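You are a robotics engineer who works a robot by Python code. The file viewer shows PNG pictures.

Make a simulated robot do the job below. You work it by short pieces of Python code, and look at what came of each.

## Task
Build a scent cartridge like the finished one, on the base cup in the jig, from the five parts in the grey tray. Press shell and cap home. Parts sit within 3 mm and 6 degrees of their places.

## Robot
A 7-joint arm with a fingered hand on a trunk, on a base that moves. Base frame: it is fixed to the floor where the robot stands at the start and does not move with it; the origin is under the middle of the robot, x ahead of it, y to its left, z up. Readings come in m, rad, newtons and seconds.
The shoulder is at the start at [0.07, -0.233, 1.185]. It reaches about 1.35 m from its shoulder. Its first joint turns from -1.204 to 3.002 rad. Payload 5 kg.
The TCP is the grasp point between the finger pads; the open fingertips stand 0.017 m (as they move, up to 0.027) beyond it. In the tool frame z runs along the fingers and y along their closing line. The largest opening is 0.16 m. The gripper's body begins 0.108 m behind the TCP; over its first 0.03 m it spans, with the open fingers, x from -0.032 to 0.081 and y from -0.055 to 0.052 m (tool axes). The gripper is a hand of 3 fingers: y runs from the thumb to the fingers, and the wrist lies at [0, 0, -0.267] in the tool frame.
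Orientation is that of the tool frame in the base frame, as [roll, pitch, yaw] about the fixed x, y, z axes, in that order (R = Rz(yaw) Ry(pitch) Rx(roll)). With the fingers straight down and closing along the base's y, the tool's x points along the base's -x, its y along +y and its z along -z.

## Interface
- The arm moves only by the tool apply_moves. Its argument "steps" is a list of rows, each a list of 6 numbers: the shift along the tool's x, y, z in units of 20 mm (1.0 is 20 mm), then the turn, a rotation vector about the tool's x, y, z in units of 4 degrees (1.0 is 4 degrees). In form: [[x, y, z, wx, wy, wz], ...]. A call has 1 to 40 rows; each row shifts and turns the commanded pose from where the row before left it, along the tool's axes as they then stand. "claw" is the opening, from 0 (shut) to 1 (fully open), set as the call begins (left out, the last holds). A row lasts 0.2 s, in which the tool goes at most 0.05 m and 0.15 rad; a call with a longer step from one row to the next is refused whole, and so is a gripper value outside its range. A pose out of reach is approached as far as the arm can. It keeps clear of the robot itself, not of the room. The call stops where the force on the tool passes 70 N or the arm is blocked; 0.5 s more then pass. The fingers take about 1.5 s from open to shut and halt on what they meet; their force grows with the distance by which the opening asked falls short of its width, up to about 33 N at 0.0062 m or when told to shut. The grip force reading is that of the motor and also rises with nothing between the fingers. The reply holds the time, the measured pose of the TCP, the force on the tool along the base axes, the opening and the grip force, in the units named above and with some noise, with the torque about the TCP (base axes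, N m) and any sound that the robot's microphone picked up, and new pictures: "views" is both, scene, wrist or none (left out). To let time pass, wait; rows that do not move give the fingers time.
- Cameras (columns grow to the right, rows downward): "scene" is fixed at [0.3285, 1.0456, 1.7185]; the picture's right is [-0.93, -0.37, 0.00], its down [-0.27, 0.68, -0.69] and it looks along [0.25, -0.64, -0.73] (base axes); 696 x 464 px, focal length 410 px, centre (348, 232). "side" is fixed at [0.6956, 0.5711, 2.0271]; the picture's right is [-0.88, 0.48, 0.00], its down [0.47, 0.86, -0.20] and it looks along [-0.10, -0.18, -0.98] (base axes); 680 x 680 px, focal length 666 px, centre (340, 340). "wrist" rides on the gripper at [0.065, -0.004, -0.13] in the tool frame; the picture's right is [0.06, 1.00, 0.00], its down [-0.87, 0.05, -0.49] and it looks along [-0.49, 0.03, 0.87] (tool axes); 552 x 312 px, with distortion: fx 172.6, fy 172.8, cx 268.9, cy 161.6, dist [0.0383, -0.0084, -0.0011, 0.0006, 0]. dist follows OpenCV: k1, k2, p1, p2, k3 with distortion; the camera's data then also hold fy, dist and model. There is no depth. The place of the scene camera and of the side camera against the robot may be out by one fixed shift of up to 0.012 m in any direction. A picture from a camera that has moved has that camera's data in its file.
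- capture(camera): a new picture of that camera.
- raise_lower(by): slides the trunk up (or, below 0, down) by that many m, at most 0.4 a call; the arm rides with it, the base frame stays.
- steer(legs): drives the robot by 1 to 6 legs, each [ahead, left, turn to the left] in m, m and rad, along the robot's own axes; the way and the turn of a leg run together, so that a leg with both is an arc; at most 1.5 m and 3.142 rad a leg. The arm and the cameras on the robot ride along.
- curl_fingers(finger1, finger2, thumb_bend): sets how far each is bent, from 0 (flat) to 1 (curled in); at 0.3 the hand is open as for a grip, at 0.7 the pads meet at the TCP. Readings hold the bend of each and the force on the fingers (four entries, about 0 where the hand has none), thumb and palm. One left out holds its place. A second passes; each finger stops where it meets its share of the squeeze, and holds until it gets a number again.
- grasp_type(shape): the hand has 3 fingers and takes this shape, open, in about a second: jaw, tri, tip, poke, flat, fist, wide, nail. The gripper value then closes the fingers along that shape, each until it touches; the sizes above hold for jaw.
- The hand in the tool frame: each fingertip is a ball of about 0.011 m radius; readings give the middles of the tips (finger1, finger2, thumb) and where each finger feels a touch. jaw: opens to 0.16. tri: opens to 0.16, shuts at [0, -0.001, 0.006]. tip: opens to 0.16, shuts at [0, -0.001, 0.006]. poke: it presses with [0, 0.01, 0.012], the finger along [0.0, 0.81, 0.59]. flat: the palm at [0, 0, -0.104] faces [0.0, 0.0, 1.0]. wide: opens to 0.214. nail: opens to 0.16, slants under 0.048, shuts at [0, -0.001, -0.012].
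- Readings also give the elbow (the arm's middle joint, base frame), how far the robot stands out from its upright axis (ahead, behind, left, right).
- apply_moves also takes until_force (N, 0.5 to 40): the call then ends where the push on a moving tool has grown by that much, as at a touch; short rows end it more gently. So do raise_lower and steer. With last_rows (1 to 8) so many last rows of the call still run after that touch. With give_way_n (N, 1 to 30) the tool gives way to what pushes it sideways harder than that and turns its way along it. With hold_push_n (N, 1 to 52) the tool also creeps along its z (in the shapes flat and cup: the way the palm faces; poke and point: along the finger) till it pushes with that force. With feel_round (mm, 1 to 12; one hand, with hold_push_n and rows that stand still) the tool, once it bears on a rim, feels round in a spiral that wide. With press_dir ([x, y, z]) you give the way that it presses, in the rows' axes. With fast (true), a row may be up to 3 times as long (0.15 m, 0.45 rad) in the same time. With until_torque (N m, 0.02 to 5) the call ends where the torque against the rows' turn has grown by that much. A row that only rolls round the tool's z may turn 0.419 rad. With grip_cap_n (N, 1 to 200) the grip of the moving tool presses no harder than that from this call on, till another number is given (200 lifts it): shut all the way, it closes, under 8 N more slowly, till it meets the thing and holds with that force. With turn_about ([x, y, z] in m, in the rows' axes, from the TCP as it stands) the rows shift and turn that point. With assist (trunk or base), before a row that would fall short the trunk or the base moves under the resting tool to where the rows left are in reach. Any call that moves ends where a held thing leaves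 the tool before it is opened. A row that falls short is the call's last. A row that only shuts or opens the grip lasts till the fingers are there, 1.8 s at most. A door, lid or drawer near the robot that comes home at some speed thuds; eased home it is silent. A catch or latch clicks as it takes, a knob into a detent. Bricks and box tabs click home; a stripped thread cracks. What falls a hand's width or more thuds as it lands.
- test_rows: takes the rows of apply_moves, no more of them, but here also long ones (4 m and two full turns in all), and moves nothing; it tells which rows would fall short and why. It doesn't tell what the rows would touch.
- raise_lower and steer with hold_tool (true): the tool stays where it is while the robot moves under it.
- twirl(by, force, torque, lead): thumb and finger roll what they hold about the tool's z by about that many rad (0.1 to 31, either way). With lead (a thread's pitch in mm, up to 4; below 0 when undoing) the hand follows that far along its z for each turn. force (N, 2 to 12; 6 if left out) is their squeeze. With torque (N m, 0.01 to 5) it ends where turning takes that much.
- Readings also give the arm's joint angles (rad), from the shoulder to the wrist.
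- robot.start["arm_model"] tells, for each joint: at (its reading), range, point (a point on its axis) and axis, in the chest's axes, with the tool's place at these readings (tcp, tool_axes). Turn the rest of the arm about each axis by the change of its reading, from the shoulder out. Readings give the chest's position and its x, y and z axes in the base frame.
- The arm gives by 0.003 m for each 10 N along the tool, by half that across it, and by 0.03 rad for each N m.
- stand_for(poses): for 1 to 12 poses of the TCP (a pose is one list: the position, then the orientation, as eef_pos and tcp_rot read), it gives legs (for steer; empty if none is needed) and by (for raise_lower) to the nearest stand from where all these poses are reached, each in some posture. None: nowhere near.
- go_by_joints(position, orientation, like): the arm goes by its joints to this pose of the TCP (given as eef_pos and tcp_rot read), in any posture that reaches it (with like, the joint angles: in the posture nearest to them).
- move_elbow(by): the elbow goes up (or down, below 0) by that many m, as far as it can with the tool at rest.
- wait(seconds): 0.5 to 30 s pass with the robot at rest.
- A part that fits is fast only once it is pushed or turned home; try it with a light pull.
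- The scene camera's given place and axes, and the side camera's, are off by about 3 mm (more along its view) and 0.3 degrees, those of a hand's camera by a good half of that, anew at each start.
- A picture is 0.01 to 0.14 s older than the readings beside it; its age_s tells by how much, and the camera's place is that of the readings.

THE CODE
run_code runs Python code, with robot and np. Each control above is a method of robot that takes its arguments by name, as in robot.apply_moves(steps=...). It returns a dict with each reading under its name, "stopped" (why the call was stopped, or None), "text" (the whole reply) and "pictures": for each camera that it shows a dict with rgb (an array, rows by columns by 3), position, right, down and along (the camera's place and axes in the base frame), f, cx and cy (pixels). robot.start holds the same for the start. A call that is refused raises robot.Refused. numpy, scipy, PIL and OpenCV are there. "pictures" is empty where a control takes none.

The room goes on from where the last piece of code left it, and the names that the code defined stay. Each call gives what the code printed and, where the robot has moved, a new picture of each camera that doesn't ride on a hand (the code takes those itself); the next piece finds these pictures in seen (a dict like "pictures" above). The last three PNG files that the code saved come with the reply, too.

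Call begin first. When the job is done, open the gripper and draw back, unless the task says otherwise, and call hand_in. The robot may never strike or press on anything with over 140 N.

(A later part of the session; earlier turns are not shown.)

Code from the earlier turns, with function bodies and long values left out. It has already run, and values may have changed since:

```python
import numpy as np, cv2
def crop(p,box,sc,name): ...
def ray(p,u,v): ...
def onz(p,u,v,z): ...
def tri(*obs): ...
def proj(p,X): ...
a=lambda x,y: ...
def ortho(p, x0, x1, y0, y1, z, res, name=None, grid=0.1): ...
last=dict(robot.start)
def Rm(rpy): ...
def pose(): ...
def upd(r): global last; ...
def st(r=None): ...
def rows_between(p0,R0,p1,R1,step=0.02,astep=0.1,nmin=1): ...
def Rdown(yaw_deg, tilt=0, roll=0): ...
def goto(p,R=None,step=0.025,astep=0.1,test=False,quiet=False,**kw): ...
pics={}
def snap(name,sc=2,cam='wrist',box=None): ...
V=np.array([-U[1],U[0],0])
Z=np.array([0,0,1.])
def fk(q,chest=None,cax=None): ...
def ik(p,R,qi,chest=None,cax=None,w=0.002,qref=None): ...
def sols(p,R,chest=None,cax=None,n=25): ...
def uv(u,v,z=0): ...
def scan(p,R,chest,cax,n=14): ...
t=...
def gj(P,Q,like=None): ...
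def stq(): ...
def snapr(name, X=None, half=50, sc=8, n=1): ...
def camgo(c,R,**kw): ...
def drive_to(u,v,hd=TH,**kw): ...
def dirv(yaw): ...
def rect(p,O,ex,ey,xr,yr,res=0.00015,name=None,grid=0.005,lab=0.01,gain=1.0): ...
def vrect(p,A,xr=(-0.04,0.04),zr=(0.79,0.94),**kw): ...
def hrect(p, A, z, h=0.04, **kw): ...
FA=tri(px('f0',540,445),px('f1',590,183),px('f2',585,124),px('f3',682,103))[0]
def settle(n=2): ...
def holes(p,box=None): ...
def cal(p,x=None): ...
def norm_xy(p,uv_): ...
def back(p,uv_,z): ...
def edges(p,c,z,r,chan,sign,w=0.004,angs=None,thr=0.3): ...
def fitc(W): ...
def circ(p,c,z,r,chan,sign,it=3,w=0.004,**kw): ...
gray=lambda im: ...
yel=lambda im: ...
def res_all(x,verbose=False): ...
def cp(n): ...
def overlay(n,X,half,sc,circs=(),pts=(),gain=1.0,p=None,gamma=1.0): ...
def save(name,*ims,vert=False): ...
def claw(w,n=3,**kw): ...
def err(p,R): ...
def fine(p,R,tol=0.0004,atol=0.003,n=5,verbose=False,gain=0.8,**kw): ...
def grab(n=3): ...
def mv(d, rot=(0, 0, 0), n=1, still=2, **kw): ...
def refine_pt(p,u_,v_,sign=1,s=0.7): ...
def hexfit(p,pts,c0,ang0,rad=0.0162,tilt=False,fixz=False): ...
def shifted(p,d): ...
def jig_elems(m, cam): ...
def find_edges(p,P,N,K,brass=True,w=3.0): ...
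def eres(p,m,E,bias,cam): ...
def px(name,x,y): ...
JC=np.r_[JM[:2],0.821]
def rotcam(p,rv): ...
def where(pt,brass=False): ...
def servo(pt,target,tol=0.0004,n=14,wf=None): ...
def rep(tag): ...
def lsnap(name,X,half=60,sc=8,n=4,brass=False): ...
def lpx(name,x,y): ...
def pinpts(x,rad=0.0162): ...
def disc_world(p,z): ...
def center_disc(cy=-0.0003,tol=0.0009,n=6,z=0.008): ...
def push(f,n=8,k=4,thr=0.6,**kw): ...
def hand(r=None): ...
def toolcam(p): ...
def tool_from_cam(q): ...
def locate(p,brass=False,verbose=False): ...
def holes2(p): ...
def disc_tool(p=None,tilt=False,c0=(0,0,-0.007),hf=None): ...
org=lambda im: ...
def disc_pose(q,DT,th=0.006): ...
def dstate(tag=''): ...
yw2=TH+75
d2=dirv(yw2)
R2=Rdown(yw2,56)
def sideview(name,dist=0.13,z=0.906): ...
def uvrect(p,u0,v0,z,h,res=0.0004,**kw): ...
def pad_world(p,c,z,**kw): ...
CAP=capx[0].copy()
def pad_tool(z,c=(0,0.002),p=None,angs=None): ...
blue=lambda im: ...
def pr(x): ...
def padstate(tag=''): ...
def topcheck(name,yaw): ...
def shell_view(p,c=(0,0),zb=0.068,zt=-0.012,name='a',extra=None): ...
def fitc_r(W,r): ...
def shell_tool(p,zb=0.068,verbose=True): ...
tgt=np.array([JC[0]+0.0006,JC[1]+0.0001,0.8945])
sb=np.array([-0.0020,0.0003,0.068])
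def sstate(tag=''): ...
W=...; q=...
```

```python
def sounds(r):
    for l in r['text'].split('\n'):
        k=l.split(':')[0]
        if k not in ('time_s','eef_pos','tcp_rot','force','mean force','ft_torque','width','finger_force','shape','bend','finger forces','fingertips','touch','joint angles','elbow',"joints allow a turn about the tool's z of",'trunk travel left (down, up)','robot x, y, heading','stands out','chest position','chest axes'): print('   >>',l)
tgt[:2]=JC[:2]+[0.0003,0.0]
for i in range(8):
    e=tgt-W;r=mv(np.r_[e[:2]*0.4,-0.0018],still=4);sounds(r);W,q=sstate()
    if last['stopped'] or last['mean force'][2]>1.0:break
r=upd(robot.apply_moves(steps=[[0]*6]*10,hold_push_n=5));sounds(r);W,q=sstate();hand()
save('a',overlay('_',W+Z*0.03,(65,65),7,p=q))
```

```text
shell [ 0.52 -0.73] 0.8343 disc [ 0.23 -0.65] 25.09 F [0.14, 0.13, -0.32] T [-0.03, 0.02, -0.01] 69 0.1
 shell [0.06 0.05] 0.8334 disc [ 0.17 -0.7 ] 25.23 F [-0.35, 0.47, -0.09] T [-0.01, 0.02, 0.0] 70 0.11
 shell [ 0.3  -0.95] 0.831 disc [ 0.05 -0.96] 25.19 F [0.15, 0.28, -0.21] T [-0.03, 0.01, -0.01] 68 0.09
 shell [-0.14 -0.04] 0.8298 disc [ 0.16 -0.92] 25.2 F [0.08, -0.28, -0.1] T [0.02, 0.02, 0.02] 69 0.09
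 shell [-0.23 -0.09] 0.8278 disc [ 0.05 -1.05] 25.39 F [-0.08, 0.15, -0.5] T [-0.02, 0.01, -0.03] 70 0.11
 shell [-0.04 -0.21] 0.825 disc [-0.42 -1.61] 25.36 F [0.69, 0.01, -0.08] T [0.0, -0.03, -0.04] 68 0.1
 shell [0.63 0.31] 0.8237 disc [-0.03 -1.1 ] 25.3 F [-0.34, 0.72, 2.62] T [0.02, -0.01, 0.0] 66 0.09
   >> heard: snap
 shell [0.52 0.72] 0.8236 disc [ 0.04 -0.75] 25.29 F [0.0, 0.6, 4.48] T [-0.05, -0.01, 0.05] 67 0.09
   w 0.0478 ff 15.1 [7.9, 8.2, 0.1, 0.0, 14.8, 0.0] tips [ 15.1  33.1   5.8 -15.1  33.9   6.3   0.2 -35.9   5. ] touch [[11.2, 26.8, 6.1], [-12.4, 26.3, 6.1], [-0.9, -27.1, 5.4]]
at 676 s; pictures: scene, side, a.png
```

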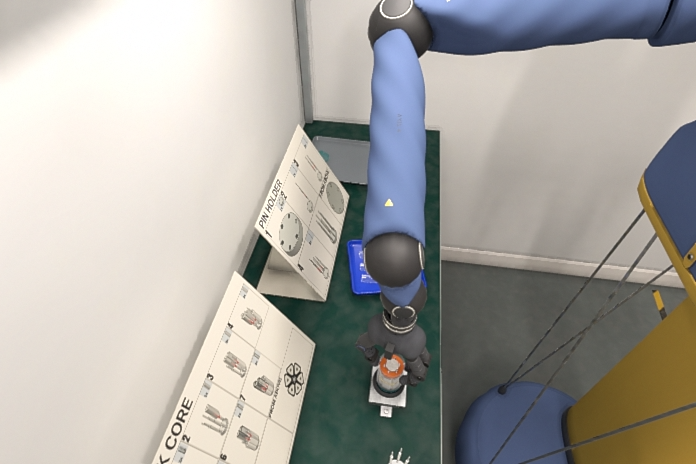

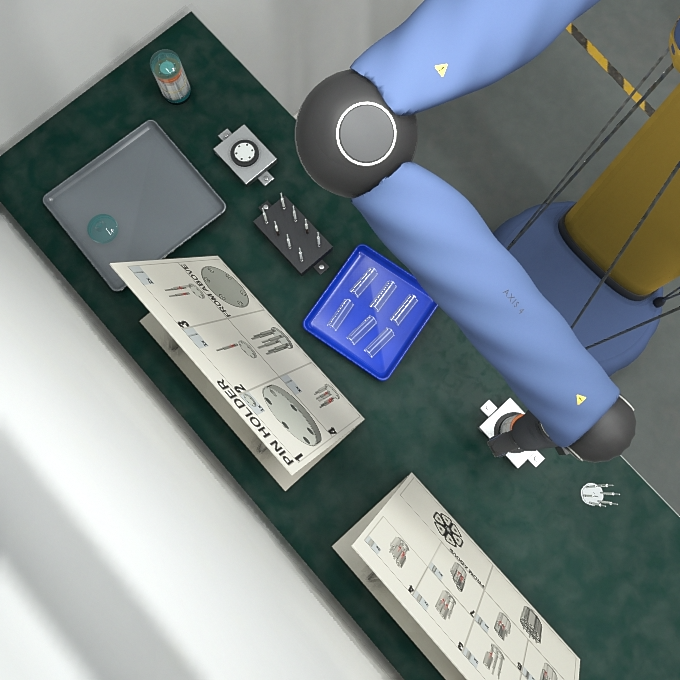

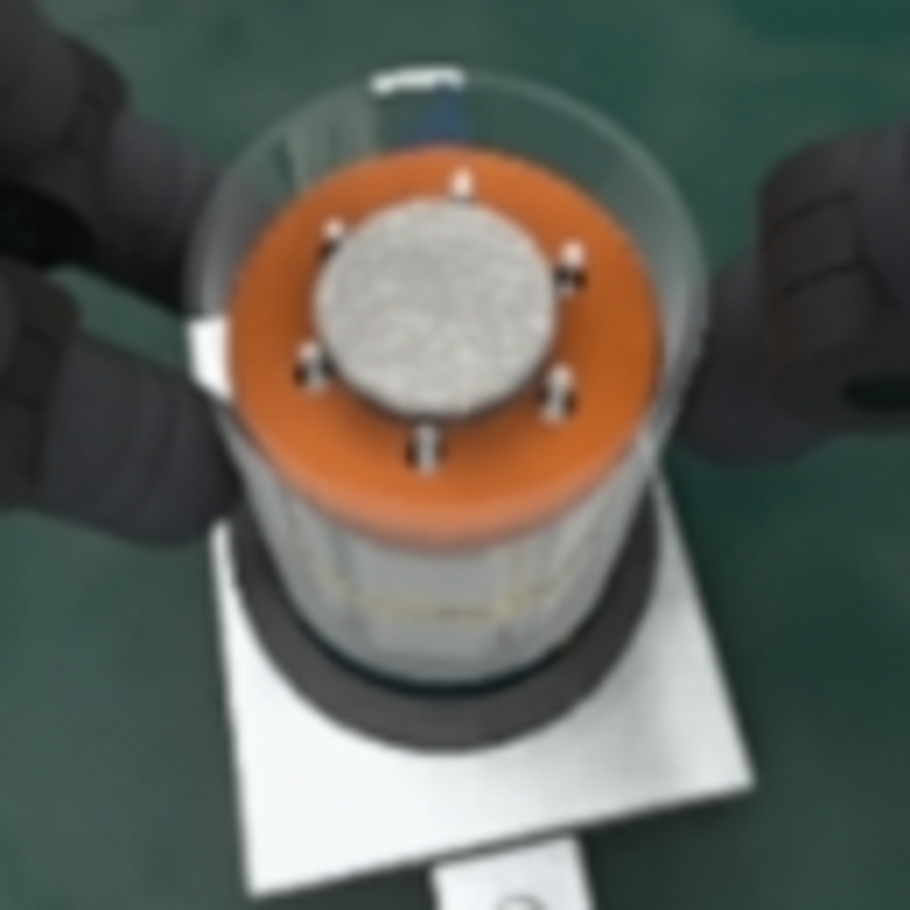

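```python
r=upd(robot.apply_moves(steps=[[0]*6]*12,hold_push_n=14));sounds(r);W,q=sstate();hand()
r=upd(robot.apply_moves(steps=[[0]*6]*10,hold_push_n=2));sounds(r);W,q=sstate()
r=claw(0.5,7);sounds(r);hand()
lsnap('v0',JC+Z*0.06,65,7)
mv((0,0,0.09),n=6)
upd(robot.grasp_type(shape='jaw'))
goto(np.r_[JC[:2],1.0]-V*0.03,Rdown(yw2))
camgo(JC*[1,1,0]-d2*0.17+Z*1.03,Rdown(yw2,50))
p=sideview('s4',dist=0.13,z=0.906)
save('a',vrect(p,JC,zr=(0.796,0.93)),vrect(cp('f3'),FA,zr=(0.78,0.914)))
camgo(JC*[1,1,0]-d2*0.18+Z*0.95,R2,quiet=True);camgo(JC*[1,1,0]-d2*0.17+Z*1.06,Rdown(yw2,45));
```

```text
shell [0.66 1.28] 0.8227 disc [ 0.16 -0.39] 25.34 F [-0.11, -0.73, 12.52] T [-0.02, 0.03, -0.03] 67 0.08
   w 0.0481 ff 14.8 [8.7, 8.9, 0.0, 0.1, 16.1, 0.1] tips [ 15.1  33.1   5.8 -15.1  33.9   6.3  -0.6 -35.    5. ] touch [[11.5, 27.5, 5.9], [-12.6, 26.6, 6.3], [-0.8, -27.7, 5.3]]
 shell [0.3  0.64] 0.8236 disc [-0.17 -0.79] 25.35 F [0.13, 0.4, 3.58] T [0.03, 0.0, 0.0] 68 0.1
   w 0.0794 ff 0.1 [0.0, 0.1, 0.1, 0.0, 0.0, 0.1] tips [ 14.1  49.5   6.2 -15.3  49.1   6.    0.2 -51.9   5.2] touch []
v0 n 73 0.09 tcp [0.3795 0.6575 0.8906]
t 687.1 pos [0.3842 0.6295 0.9992] rot [ 3.141  0.005 -1.608] F [0.3, -0.3, 0.3] T [-0.02, -0.02, -0.02] w 0.1601 ff 0.2 stop None
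t 689.5 pos [0.373  0.6287 0.9951] rot [-3.139  0.866 -1.597] F [0.2, 0.7, 0.0] T [0.05, 0.03, -0.01] w 0.1601 ff 0.3 stop None
t 695.0 pos [0.3747 0.6726 0.8873] rot [-3.14   0.978 -1.601] F [0.4, 0.4, 1.1] T [-0.01, 0.04, 0.02] w 0.1601 ff 0.0 stop None
   q [ 0.995  0.691 -1.874  1.953 -0.056 -0.258 -0.625] elb [ 0.4  -0.11  1.26] chest [-0.05  0.45  1.52]
t 698.0 pos [0.3729 0.6267 1.0132] rot [ 3.137  0.784 -1.608] F [0.1, 0.6, -0.2] T [0.02, 0.04, 0.0] w 0.1601 ff 0.0 stop None
at 698 s; pictures: scene, side, v0.png, a.png
```

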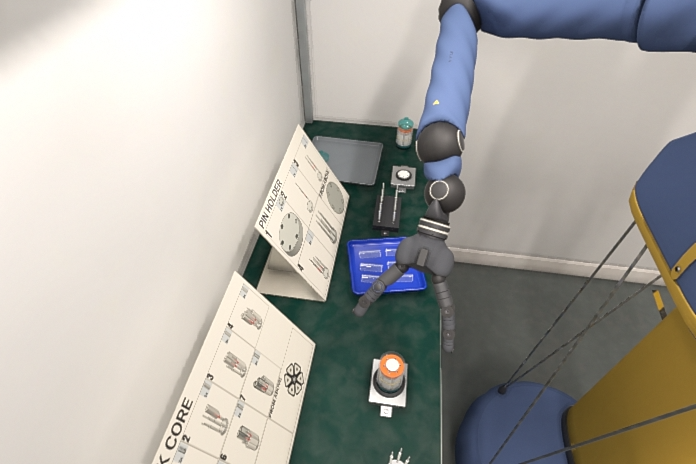

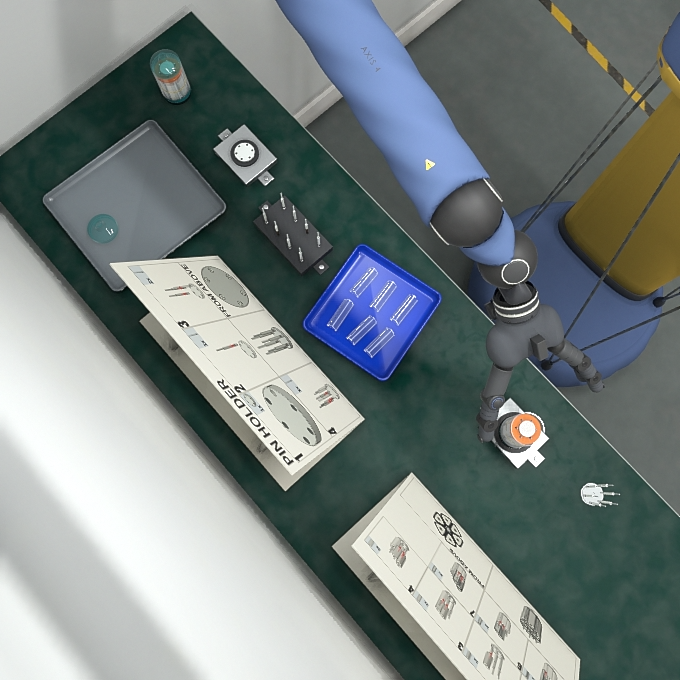

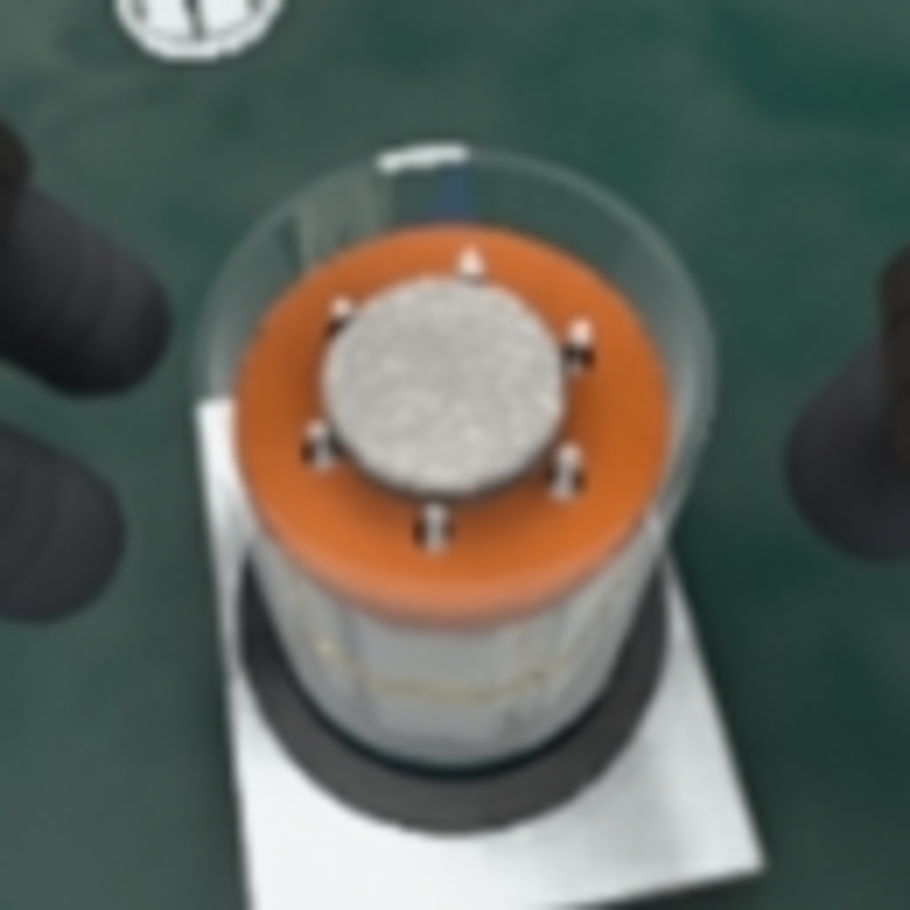

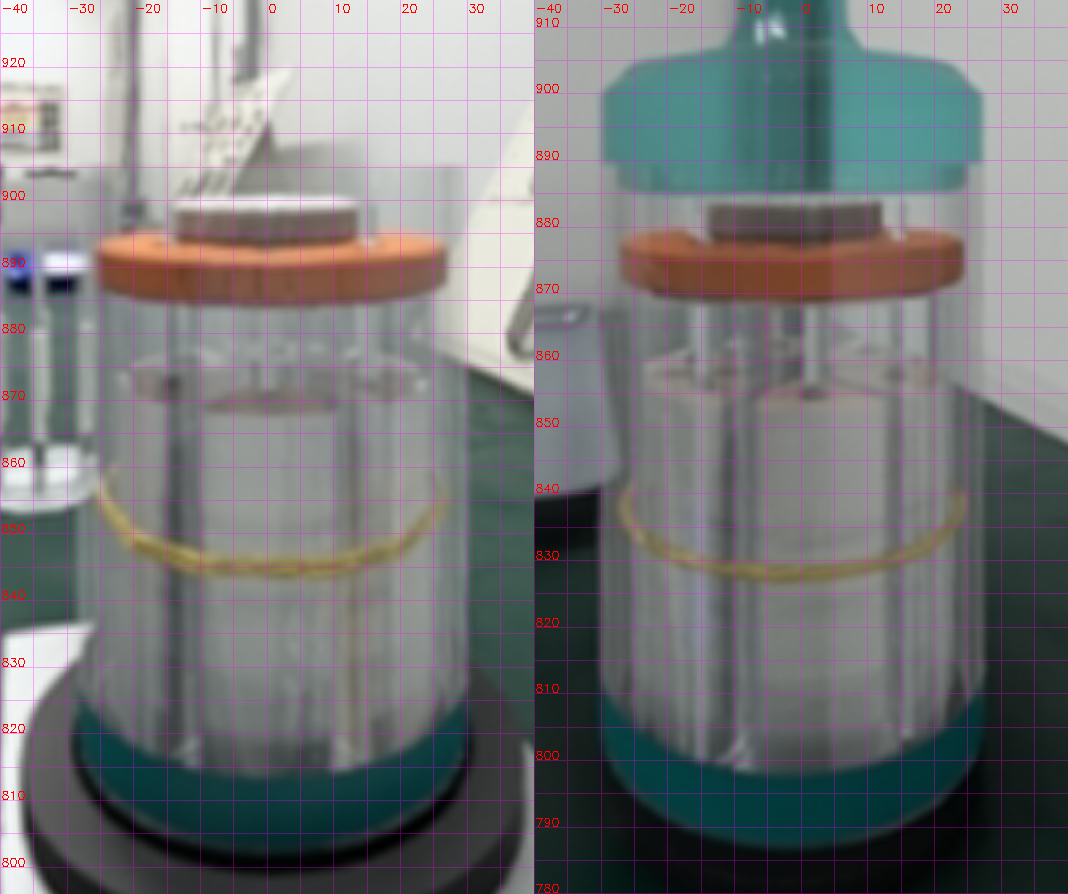

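```python
st()
print(CAP, JC)
```

```text
t 698.0 pos [0.3729 0.6267 1.0132] rot [ 3.137  0.784 -1.608] F [0.1, 0.6, -0.2] T [0.02, 0.04, 0.0] w 0.1601 ff 0.0 stop None
[ 0.8674 -0.0541  0.8403] [0.3788 0.6588 0.821 ]
at 698 s; pictures: none, as the robot has not moved
```

```python
goto(uv(0.52,0.35,1.03),Rdown(88),astep=0.12,claw=0.6)
goto(uv(0.62,-0.22,1.02),Rdown(88),step=0.04)
print(goto(np.r_[CAP[:2],1.0],Rdown(88),test=True))
print(goto(np.r_[CAP[:2],0.82],Rdown(88),test=True))
stq()
p=snapr('k0',n=3)
```

```text
t 700.0 pos [0.4272 0.4611 1.0327] rot [ 3.141  0.004 -1.605] F [0.5, -0.9, 0.0] T [0.0, 0.01, -0.01] w 0.0953 ff 0.0 stop None
t 703.5 pos [ 0.6553 -0.0754  1.0215] rot [ 3.139 -0.003 -1.603] F [0.4, 0.5, -0.3] T [-0.01, 0.02, 0.03] w 0.0959 ff 0.0 stop None
every row is in reach
fingertips at the last pose, as now bent (base frame): [[0.807, -0.067, 0.996], [0.808, -0.037, 0.996], [0.926, -0.056, 0.997]]
every row is in reach
fingertips at the last pose, as now bent (base frame): [[0.807, -0.068, 0.816], [0.808, -0.038, 0.816], [0.926, -0.057, 0.817]]
   q [ 1.752  1.267 -2.065  1.6   -1.251  0.037 -0.969] elb [ 0.22 -0.3   1.52] chest [-0.05  0.44  1.5 ]
at 704 s; pictures: scene, side, k0.png
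```

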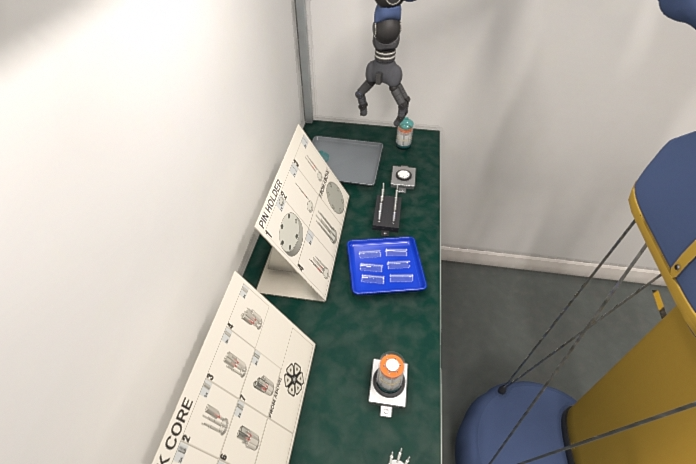

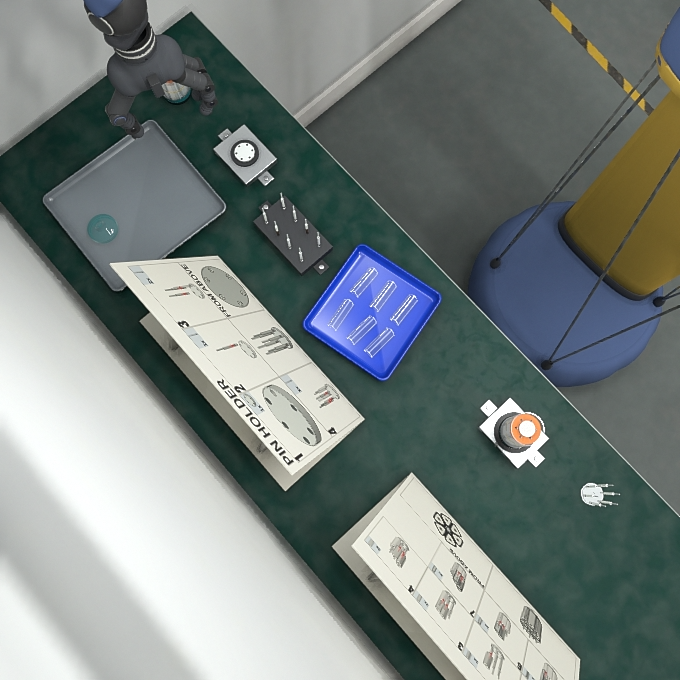

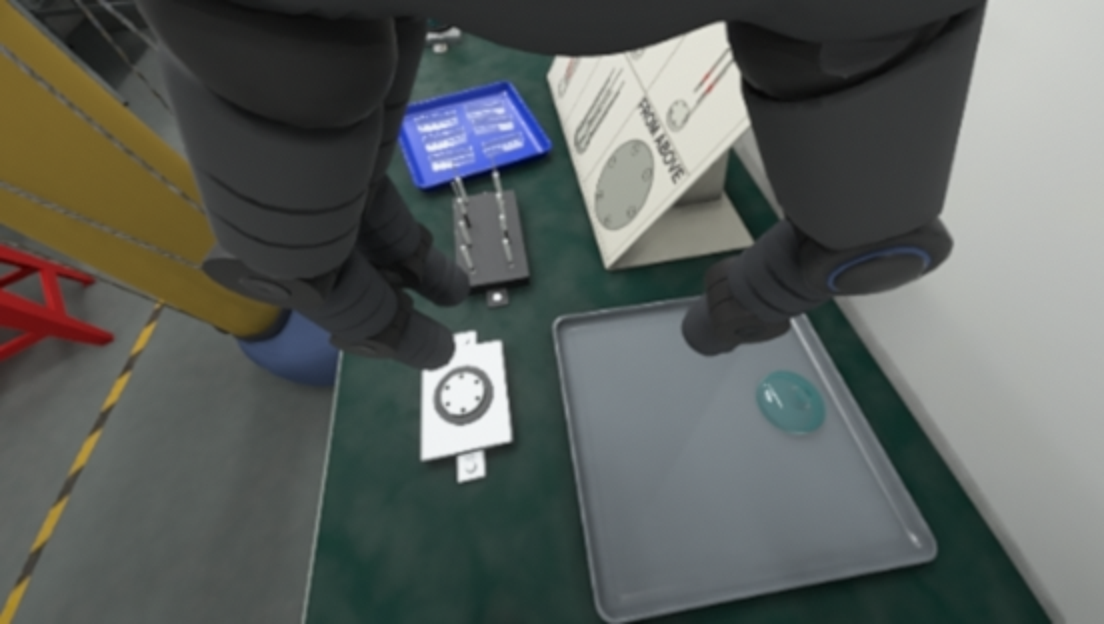

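```python
print(t(CAP))
for yw in (13,30,45,-167,150):
    print(yw,goto(np.r_[CAP[:2],0.83],Rdown(yw),test=True))
print(robot.start['arm_model'])
im=overlay('k0',CAP,45,8,circs=[(CAP,0.8175,0.02825,(255,0,0)),(CAP,0.8385,0.0078,(255,255,0))],gain=1.3);save('a',im)
```

```text
[ 0.83 -0.25  0.84]
13 every row is in reach
fingertips at the last pose, as now bent (base frame): [[0.838, -0.002, 0.826], [0.868, 0.005, 0.826], [0.879, -0.114, 0.828]]
30 every row is in reach
fingertips at the last pose, as now bent (base frame): [[0.824, -0.013, 0.826], [0.85, 0.002, 0.826], [0.896, -0.107, 0.828]]
45 every row is in reach
fingertips at the last pose, as now bent (base frame): [[0.814, -0.025, 0.826], [0.836, -0.003, 0.826], [0.908, -0.098, 0.827]]
-167 every row is in reach
fingertips at the last pose, as now bent (base frame): [[0.893, -0.108, 0.827], [0.864, -0.115, 0.827], [0.852, 0.003, 0.827]]
150 every row is in reach
fingertips at the last pose, as now bent (base frame): [[0.85, -0.113, 0.826], [0.824, -0.098, 0.826], [0.896, -0.003, 0.827]]
{'at': [2.25113, -0.33039, 2.36667, 1.12102, 1.4022, 0.79535, 2.54486], 'range': [[-1.15192, 2.96706], [-0.40143, 2.56563], [-2.56563, 2.56563], [0.03491, 2.51327], [-1.46608, 1.46608], [-2.00713, 2.00713], [-3.00197, 3.00197]], 'point': [[0.0638, -0.1432, 0.0011], [0.0638, -0.2312, 0.0013], [0.1871, -0.1763, 0.1021], [0.4986, -0.0734, 0.3219], [0.8881, -0.2446, 0.3034], [0.9266, -0.1891, 0.2376], [0.9271, -0.1892, 0.1826]], 'axis': [[0.0, -1.0, 0.0017], [0.6332, -0.0013, -0.774], [0.7322, 0.3254, 0.5984], [0.2636, 0.6747, -0.6894], [0.3863, 0.581, 0.7163], [-0.8272, 0.5619, -0.0097], [0.0098, -0.0028, -0.9999]], 'slides': [False, False, False, False, False, False, False], 'tcp': [0.9292, -0.1898, -0.0291], 'tool_axes': [[-1.0, -0.0001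, -0.0098], [-0.0001, 1.0, -0.0028], [0.0098, -0.0028, -0.9999]]}
at 704 s; pictures: scene, side, a.png
```

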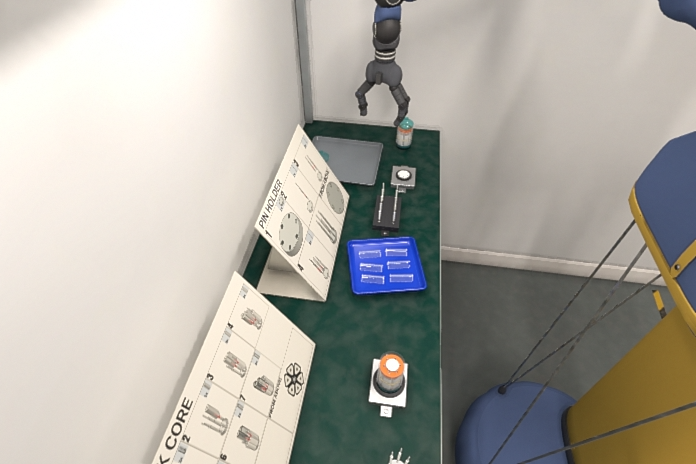

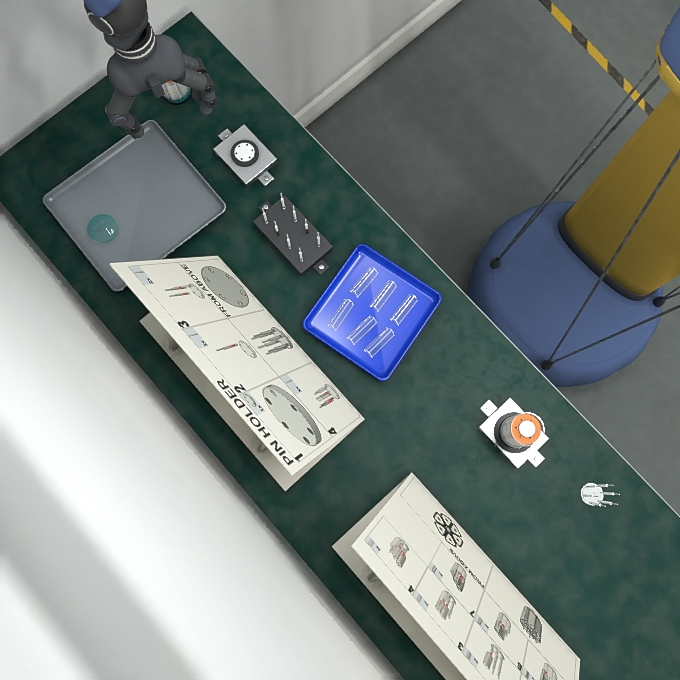

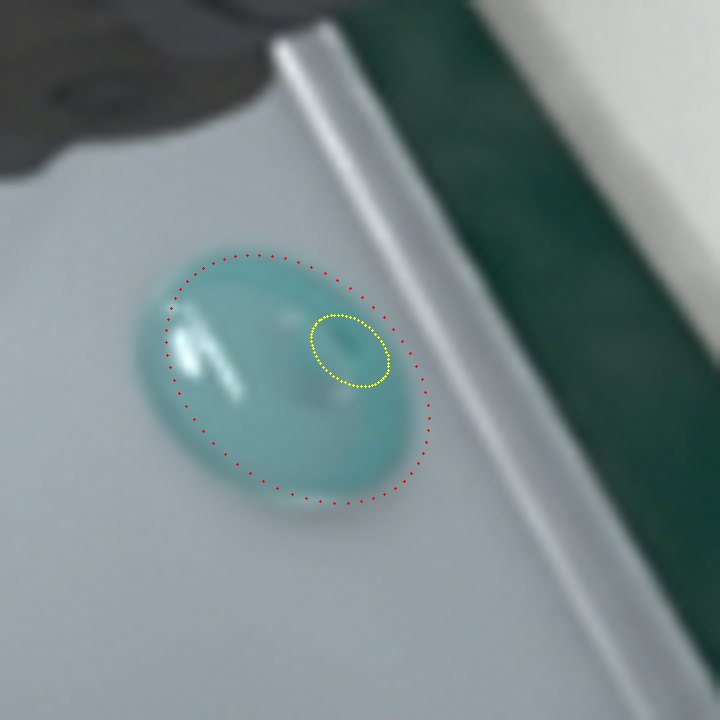

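```python
goto(uv(0.70,-0.25,1.02),Rdown(13),astep=0.12)
goto(np.r_[CAP[:2],0.96],Rdown(13),until_force=6);settle();stq()
p=snapr('k1',n=4)
im=overlay('k1',CAP,50,7,circs=[(CAP,0.8175,0.02825,(255,0,0)),(CAP,0.8385,0.0078,(255,255,0))],gain=1.3);save('a',im)
```

```text
t 706.8 pos [ 0.7363 -0.084   1.0224] rot [-3.135 -0.005 -2.914] F [0.5, -0.6, -0.3] T [-0.03, -0.01, 0.0] w 0.0959 ff 0.0 stop None
t 713.6 pos [ 0.8675 -0.0548  0.9604] rot [-3.141  0.001 -2.915] F [0.3, 1.1, -0.5] T [0.01, 0.02, -0.02] w 0.0959 ff 0.0 stop None
   q [ 1.452  0.826 -1.885  0.784 -1.216  0.213  0.028] elb [ 0.42 -0.16  1.46] chest [-0.05  0.44  1.52]
at 714 s; pictures: scene, side, k1.png, a.png
```

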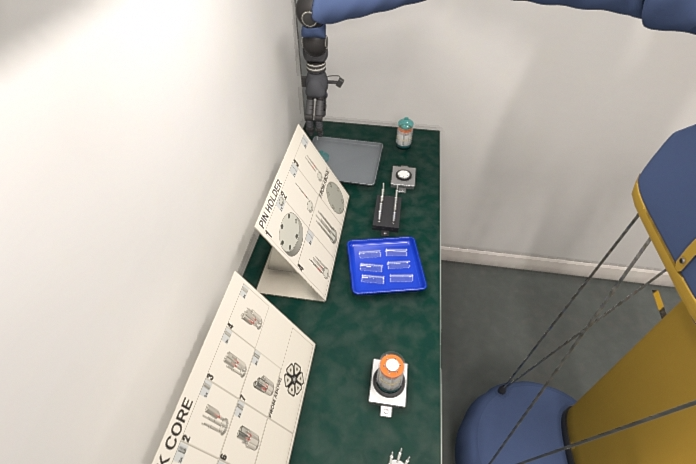

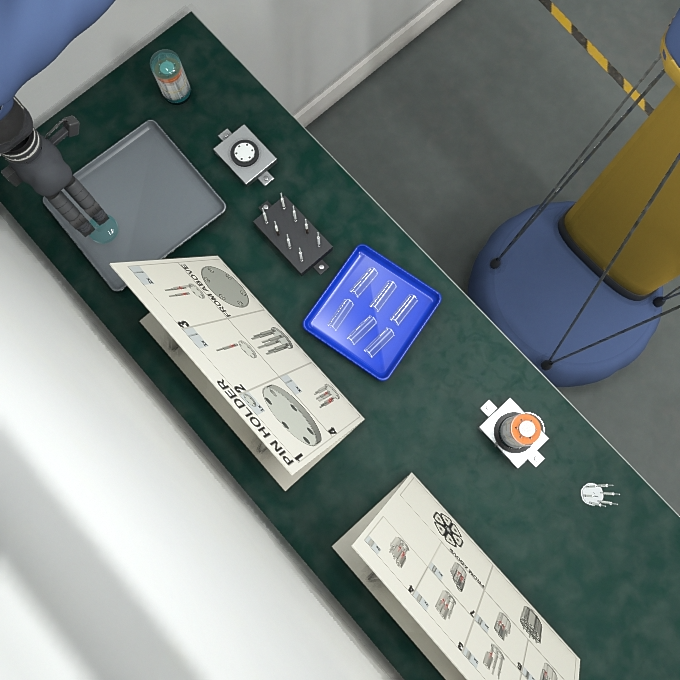

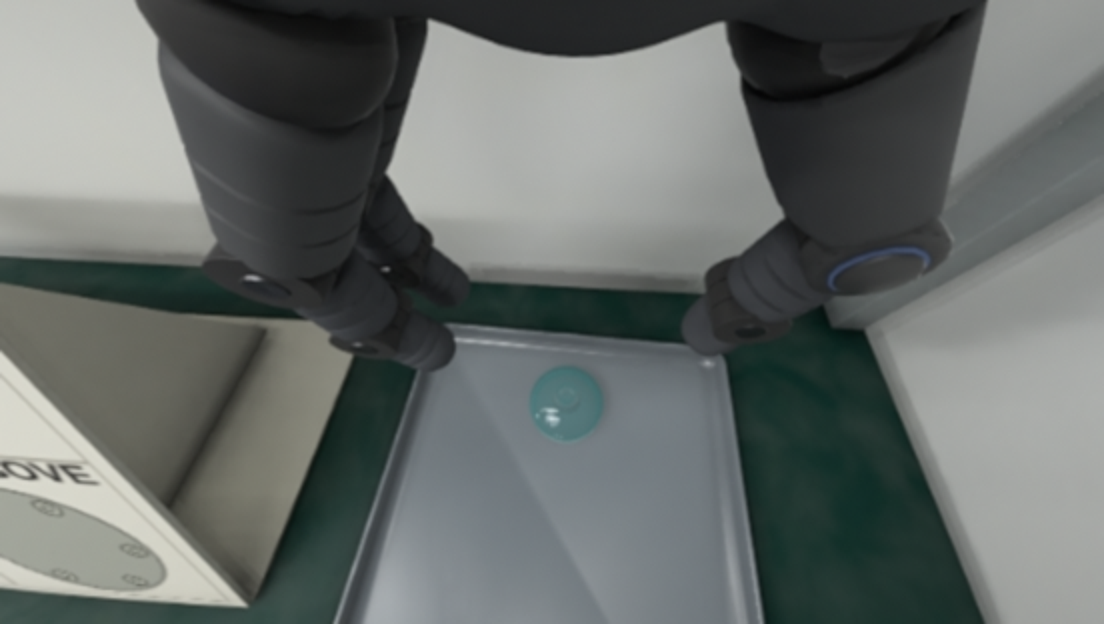

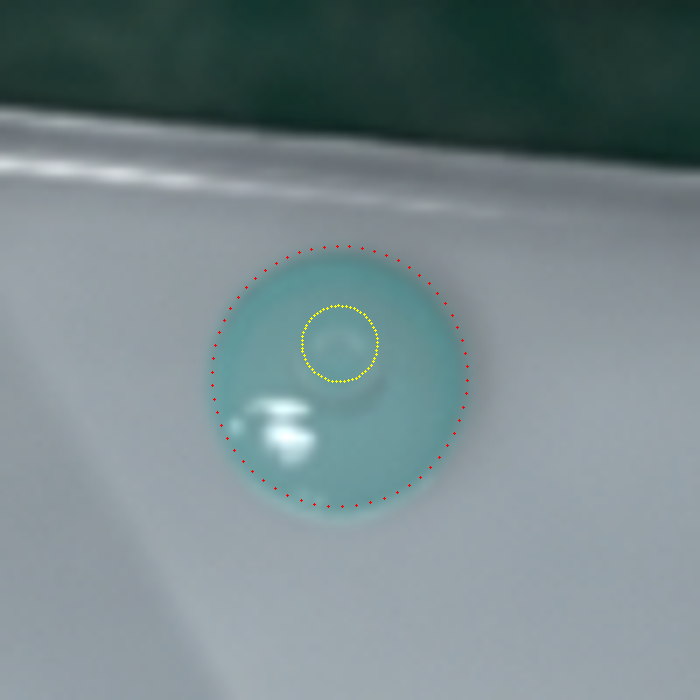

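```python
goto(np.r_[CAP[:2],0.875],Rdown(13),until_force=4);settle();stq()
p=snapr('k2',n=4)
im=overlay('k2',CAP,55,7,circs=[(CAP,0.8175,0.02825,(255,0,0)),(CAP,0.8085,0.02825,(255,0,255)),(CAP,0.8385,0.0078,(255,255,0))],gain=1.3);save('a',im)
im=vrect(cp('f3'),FA,xr=(-0.04,0.04),zr=(0.86,0.935),res=0.0001,grid=0.005,lab=0.01,gain=1.3);save('b',im)
```

```text
t 717.9 pos [ 0.8678 -0.0557  0.8755] rot [-3.141  0.001 -2.915] F [-0.8, 0.6, 0.2] T [0.0, 0.03, 0.0] w 0.0959 ff 0.1 stop None
   q [ 1.347  0.747 -1.923  0.641 -1.114  0.283  0.009] elb [ 0.44 -0.13  1.41] chest [-0.05  0.44  1.52]
at 718 s; pictures: scene, side, k2.png, a.png, b.png
```

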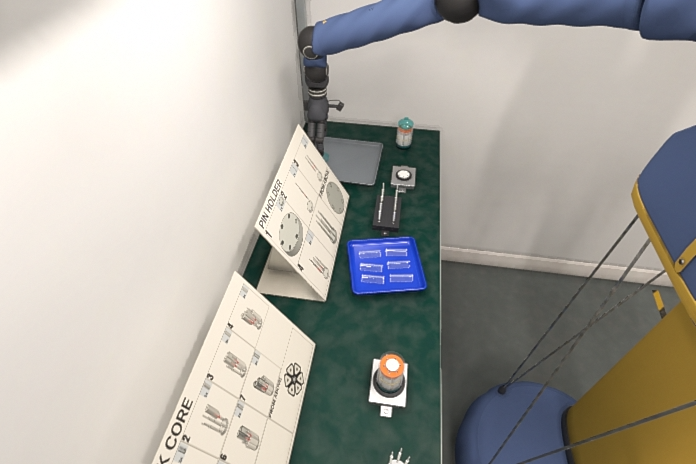

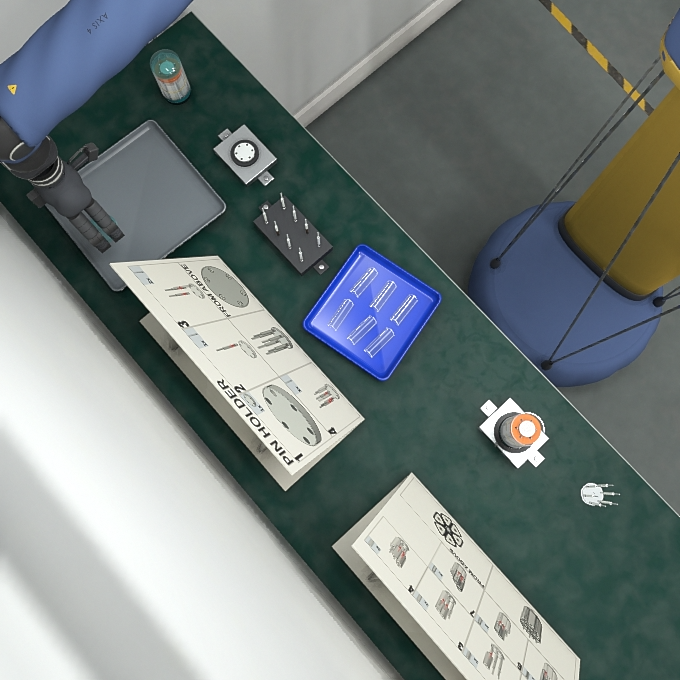

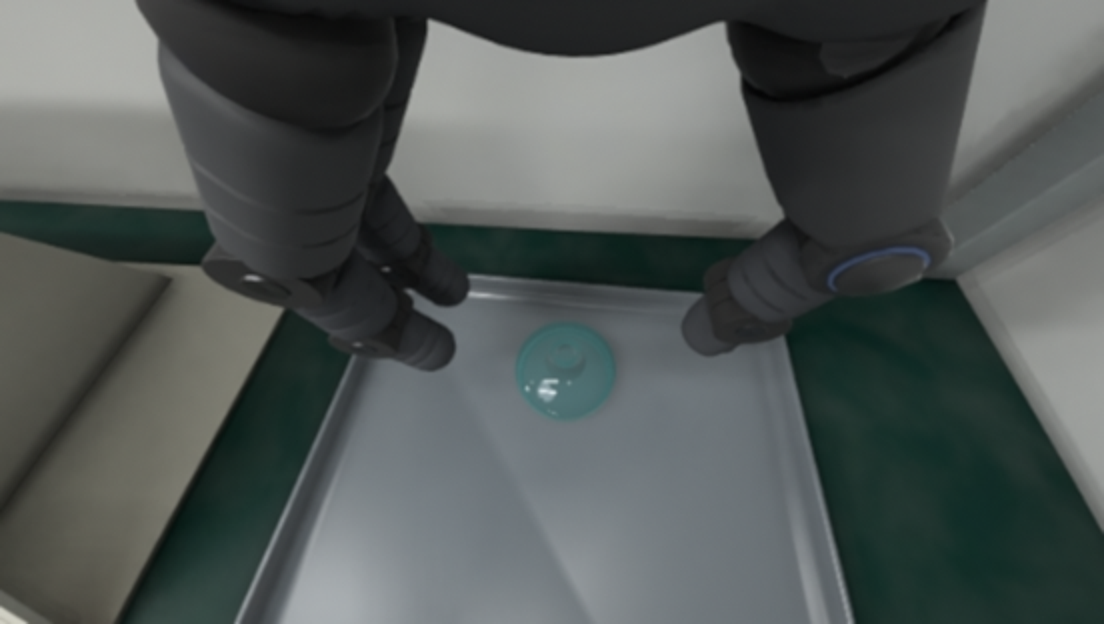

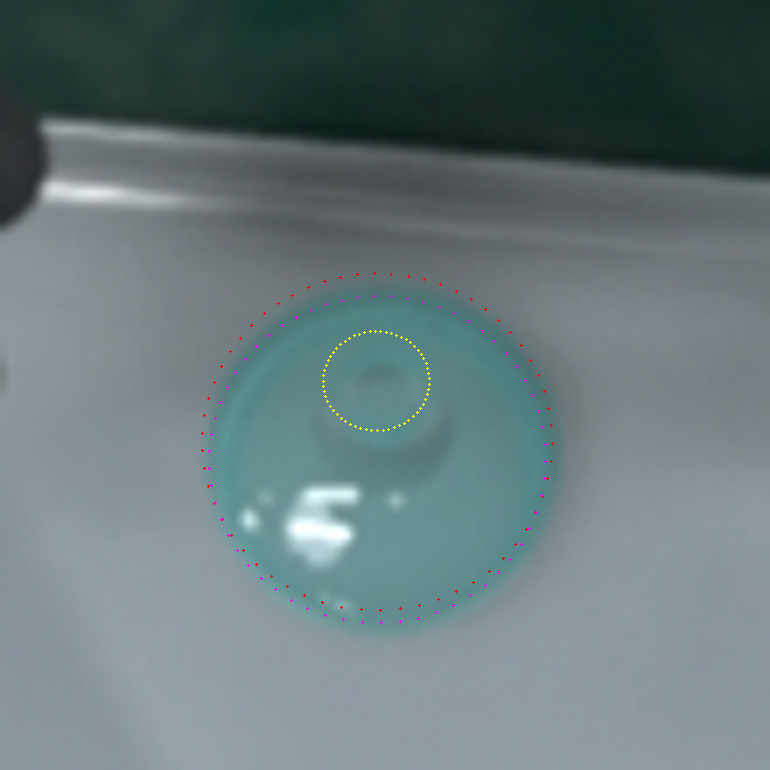

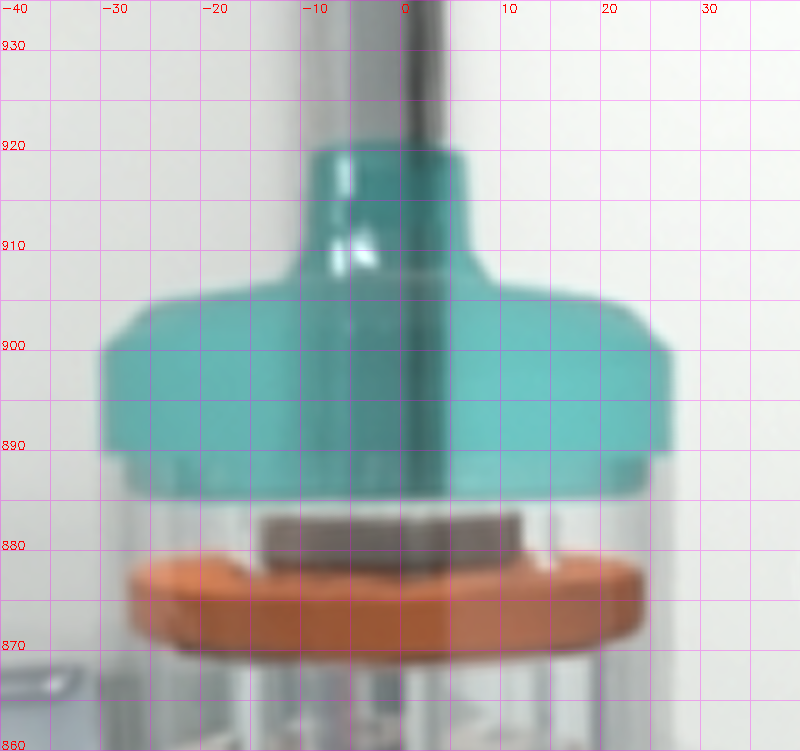

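```python
teal=lambda a:(np.asarray(a,float)[...,1]-np.asarray(a,float)[...,0])
```

```text
at 718 s; pictures: none, as the robot has not moved
```

```python
teal=lambda im:im[...,1]-im[...,0]
x,sd,e=circ(cp('k2'),CAP[:2],0.813,0.0283,teal,-1);print(x,sd,len(e))
CAP2=x[:2].copy()
goto(np.r_[CAP2,0.835],Rdown(13),until_force=3,claw=0.078/0.16);settle();hand()
p=snapr('k3',n=4)
x,sd,e=circ(cp('k3'),CAP2,0.813,0.0283,teal,-1);print(x,sd,len(e))
P,R=pose();print(R.T@(np.r_[x[:2],0.813]-P))
im=overlay('k3',CAP,(90,60),5,circs=[(x,0.818,0.02825,(255,0,0)),(x,0.8075,0.02825,(255,0,255)),(x,0.8385,0.0078,(255,255,0))],gain=1.3);save('a',im)
```

```text
[ 0.8664 -0.0553  0.0291] 0.0004564133934871722 36
t 720.9 pos [ 0.8672 -0.0532  0.8344] rot [ 3.141  0.002 -2.916] F [0.2, -0.3, -0.2] T [0.0, 0.01, 0.02] w 0.0776 ff 0.1 stop None
   w 0.0776 ff 0.0 [0.0, 0.1, 0.1, 0.1, 0.0, 0.0] tips [ 14.9  49.3   6.  -14.2  48.7   5.9   0.  -50.8   4.9] touch []
[ 0.8663 -0.0543  0.0296] 0.0006418438979619183 36
[ 0.0007 -0.0013  0.0218]
at 722 s; pictures: scene, side, k3.png, a.png
```

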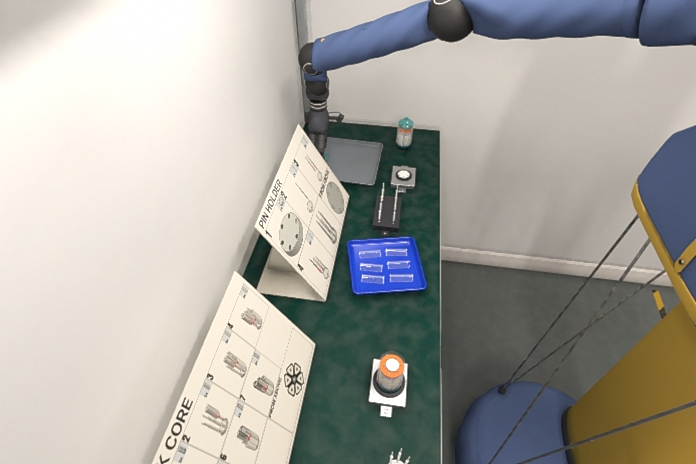

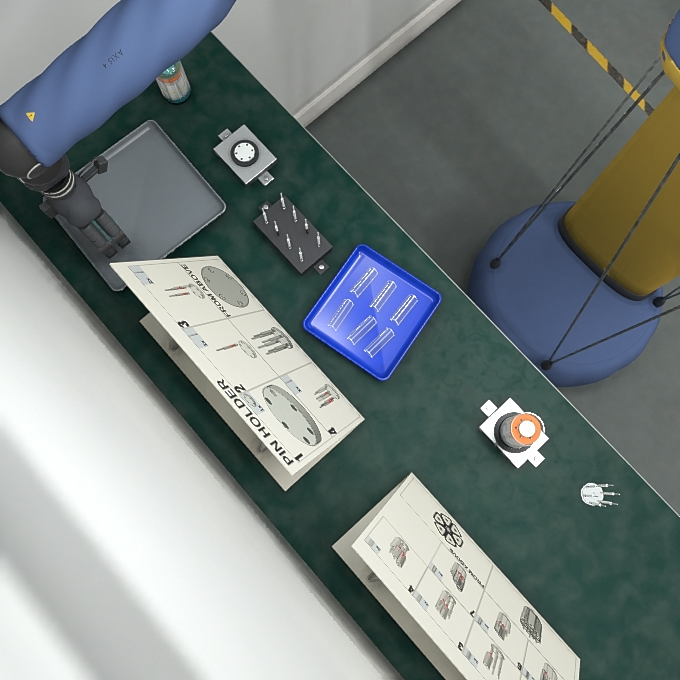

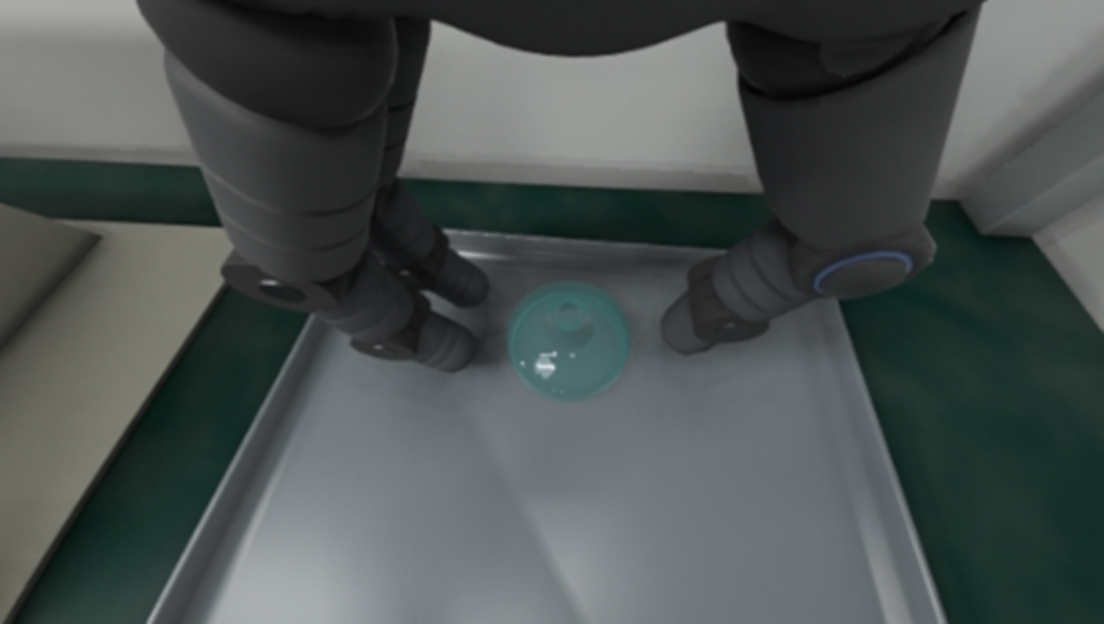

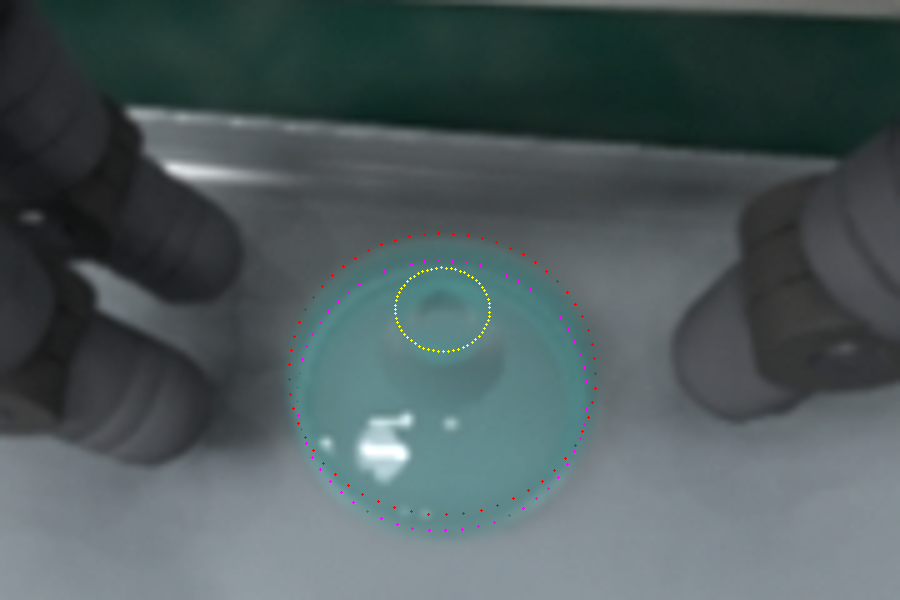

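```python
P,R=pose()
mv(R@np.array([0.0005,-0.0021,0])-Z*0.006,still=3,claw=0.064/0.16);st();hand()
r=mv(-Z*0.010,n=10,still=0,until_force=1.2);st()
r=mv([0,0,0],still=4);print(r.get('mean force'),r['eef_pos']);hand()
p=snapr('k4',n=4)
x,sd,e=circ(cp('k4'),CAP2,0.813,0.0283,teal,-1);print(x,sd,len(e))
P,R=pose();print(R.T@(np.r_[x[:2],0.813]-P))
im=overlay('k4',CAP,(90,60),5,circs=[(x,0.818,0.02825,(255,0,0)),(x,0.8075,0.02825,(255,0,255)),(x,0.8385,0.0078,(255,255,0))],gain=1.3);save('a',im)
```

```text
t 723.3 pos [ 0.8663 -0.0539  0.8274] rot [-3.141  0.002 -2.916] F [0.5, -0.6, 0.0] T [0.01, -0.02, -0.01] w 0.0642 ff 0.1 stop None
   w 0.0642 ff 0.1 [0.1, 0.1, 0.1, 0.0, 0.0, 0.1] tips [ 15.3  41.2   6.2 -15.3  42.5   5.8   0.  -44.5   5. ] touch []
t 725.3 pos [ 0.8682 -0.056   0.8235] rot [ 3.141  0.002 -2.916] F [0.1, -0.2, -1.2] T [0.04, 0.03, 0.0] w 0.0642 ff 0.1 stop stopped in row 8: the force on the tool changed by as much as was asked; the commanded pose now lies on the row's line, as far along as the tool got
[0.01, 0.12, -0.07] [0.8682, -0.056, 0.8238]
   w 0.0642 ff 0.0 [0.1, 0.0, 0.0, 0.0, 0.0, 0.0] tips [ 15.3  41.2   6.2 -15.3  42.5   5.8   0.  -44.5   5. ] touch []
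[ 0.8665 -0.055   0.0295] 0.0006735329181586454 36
[0.0015 0.0014 0.0108]
at 726 s; pictures: scene, side, k4.png, a.png
```

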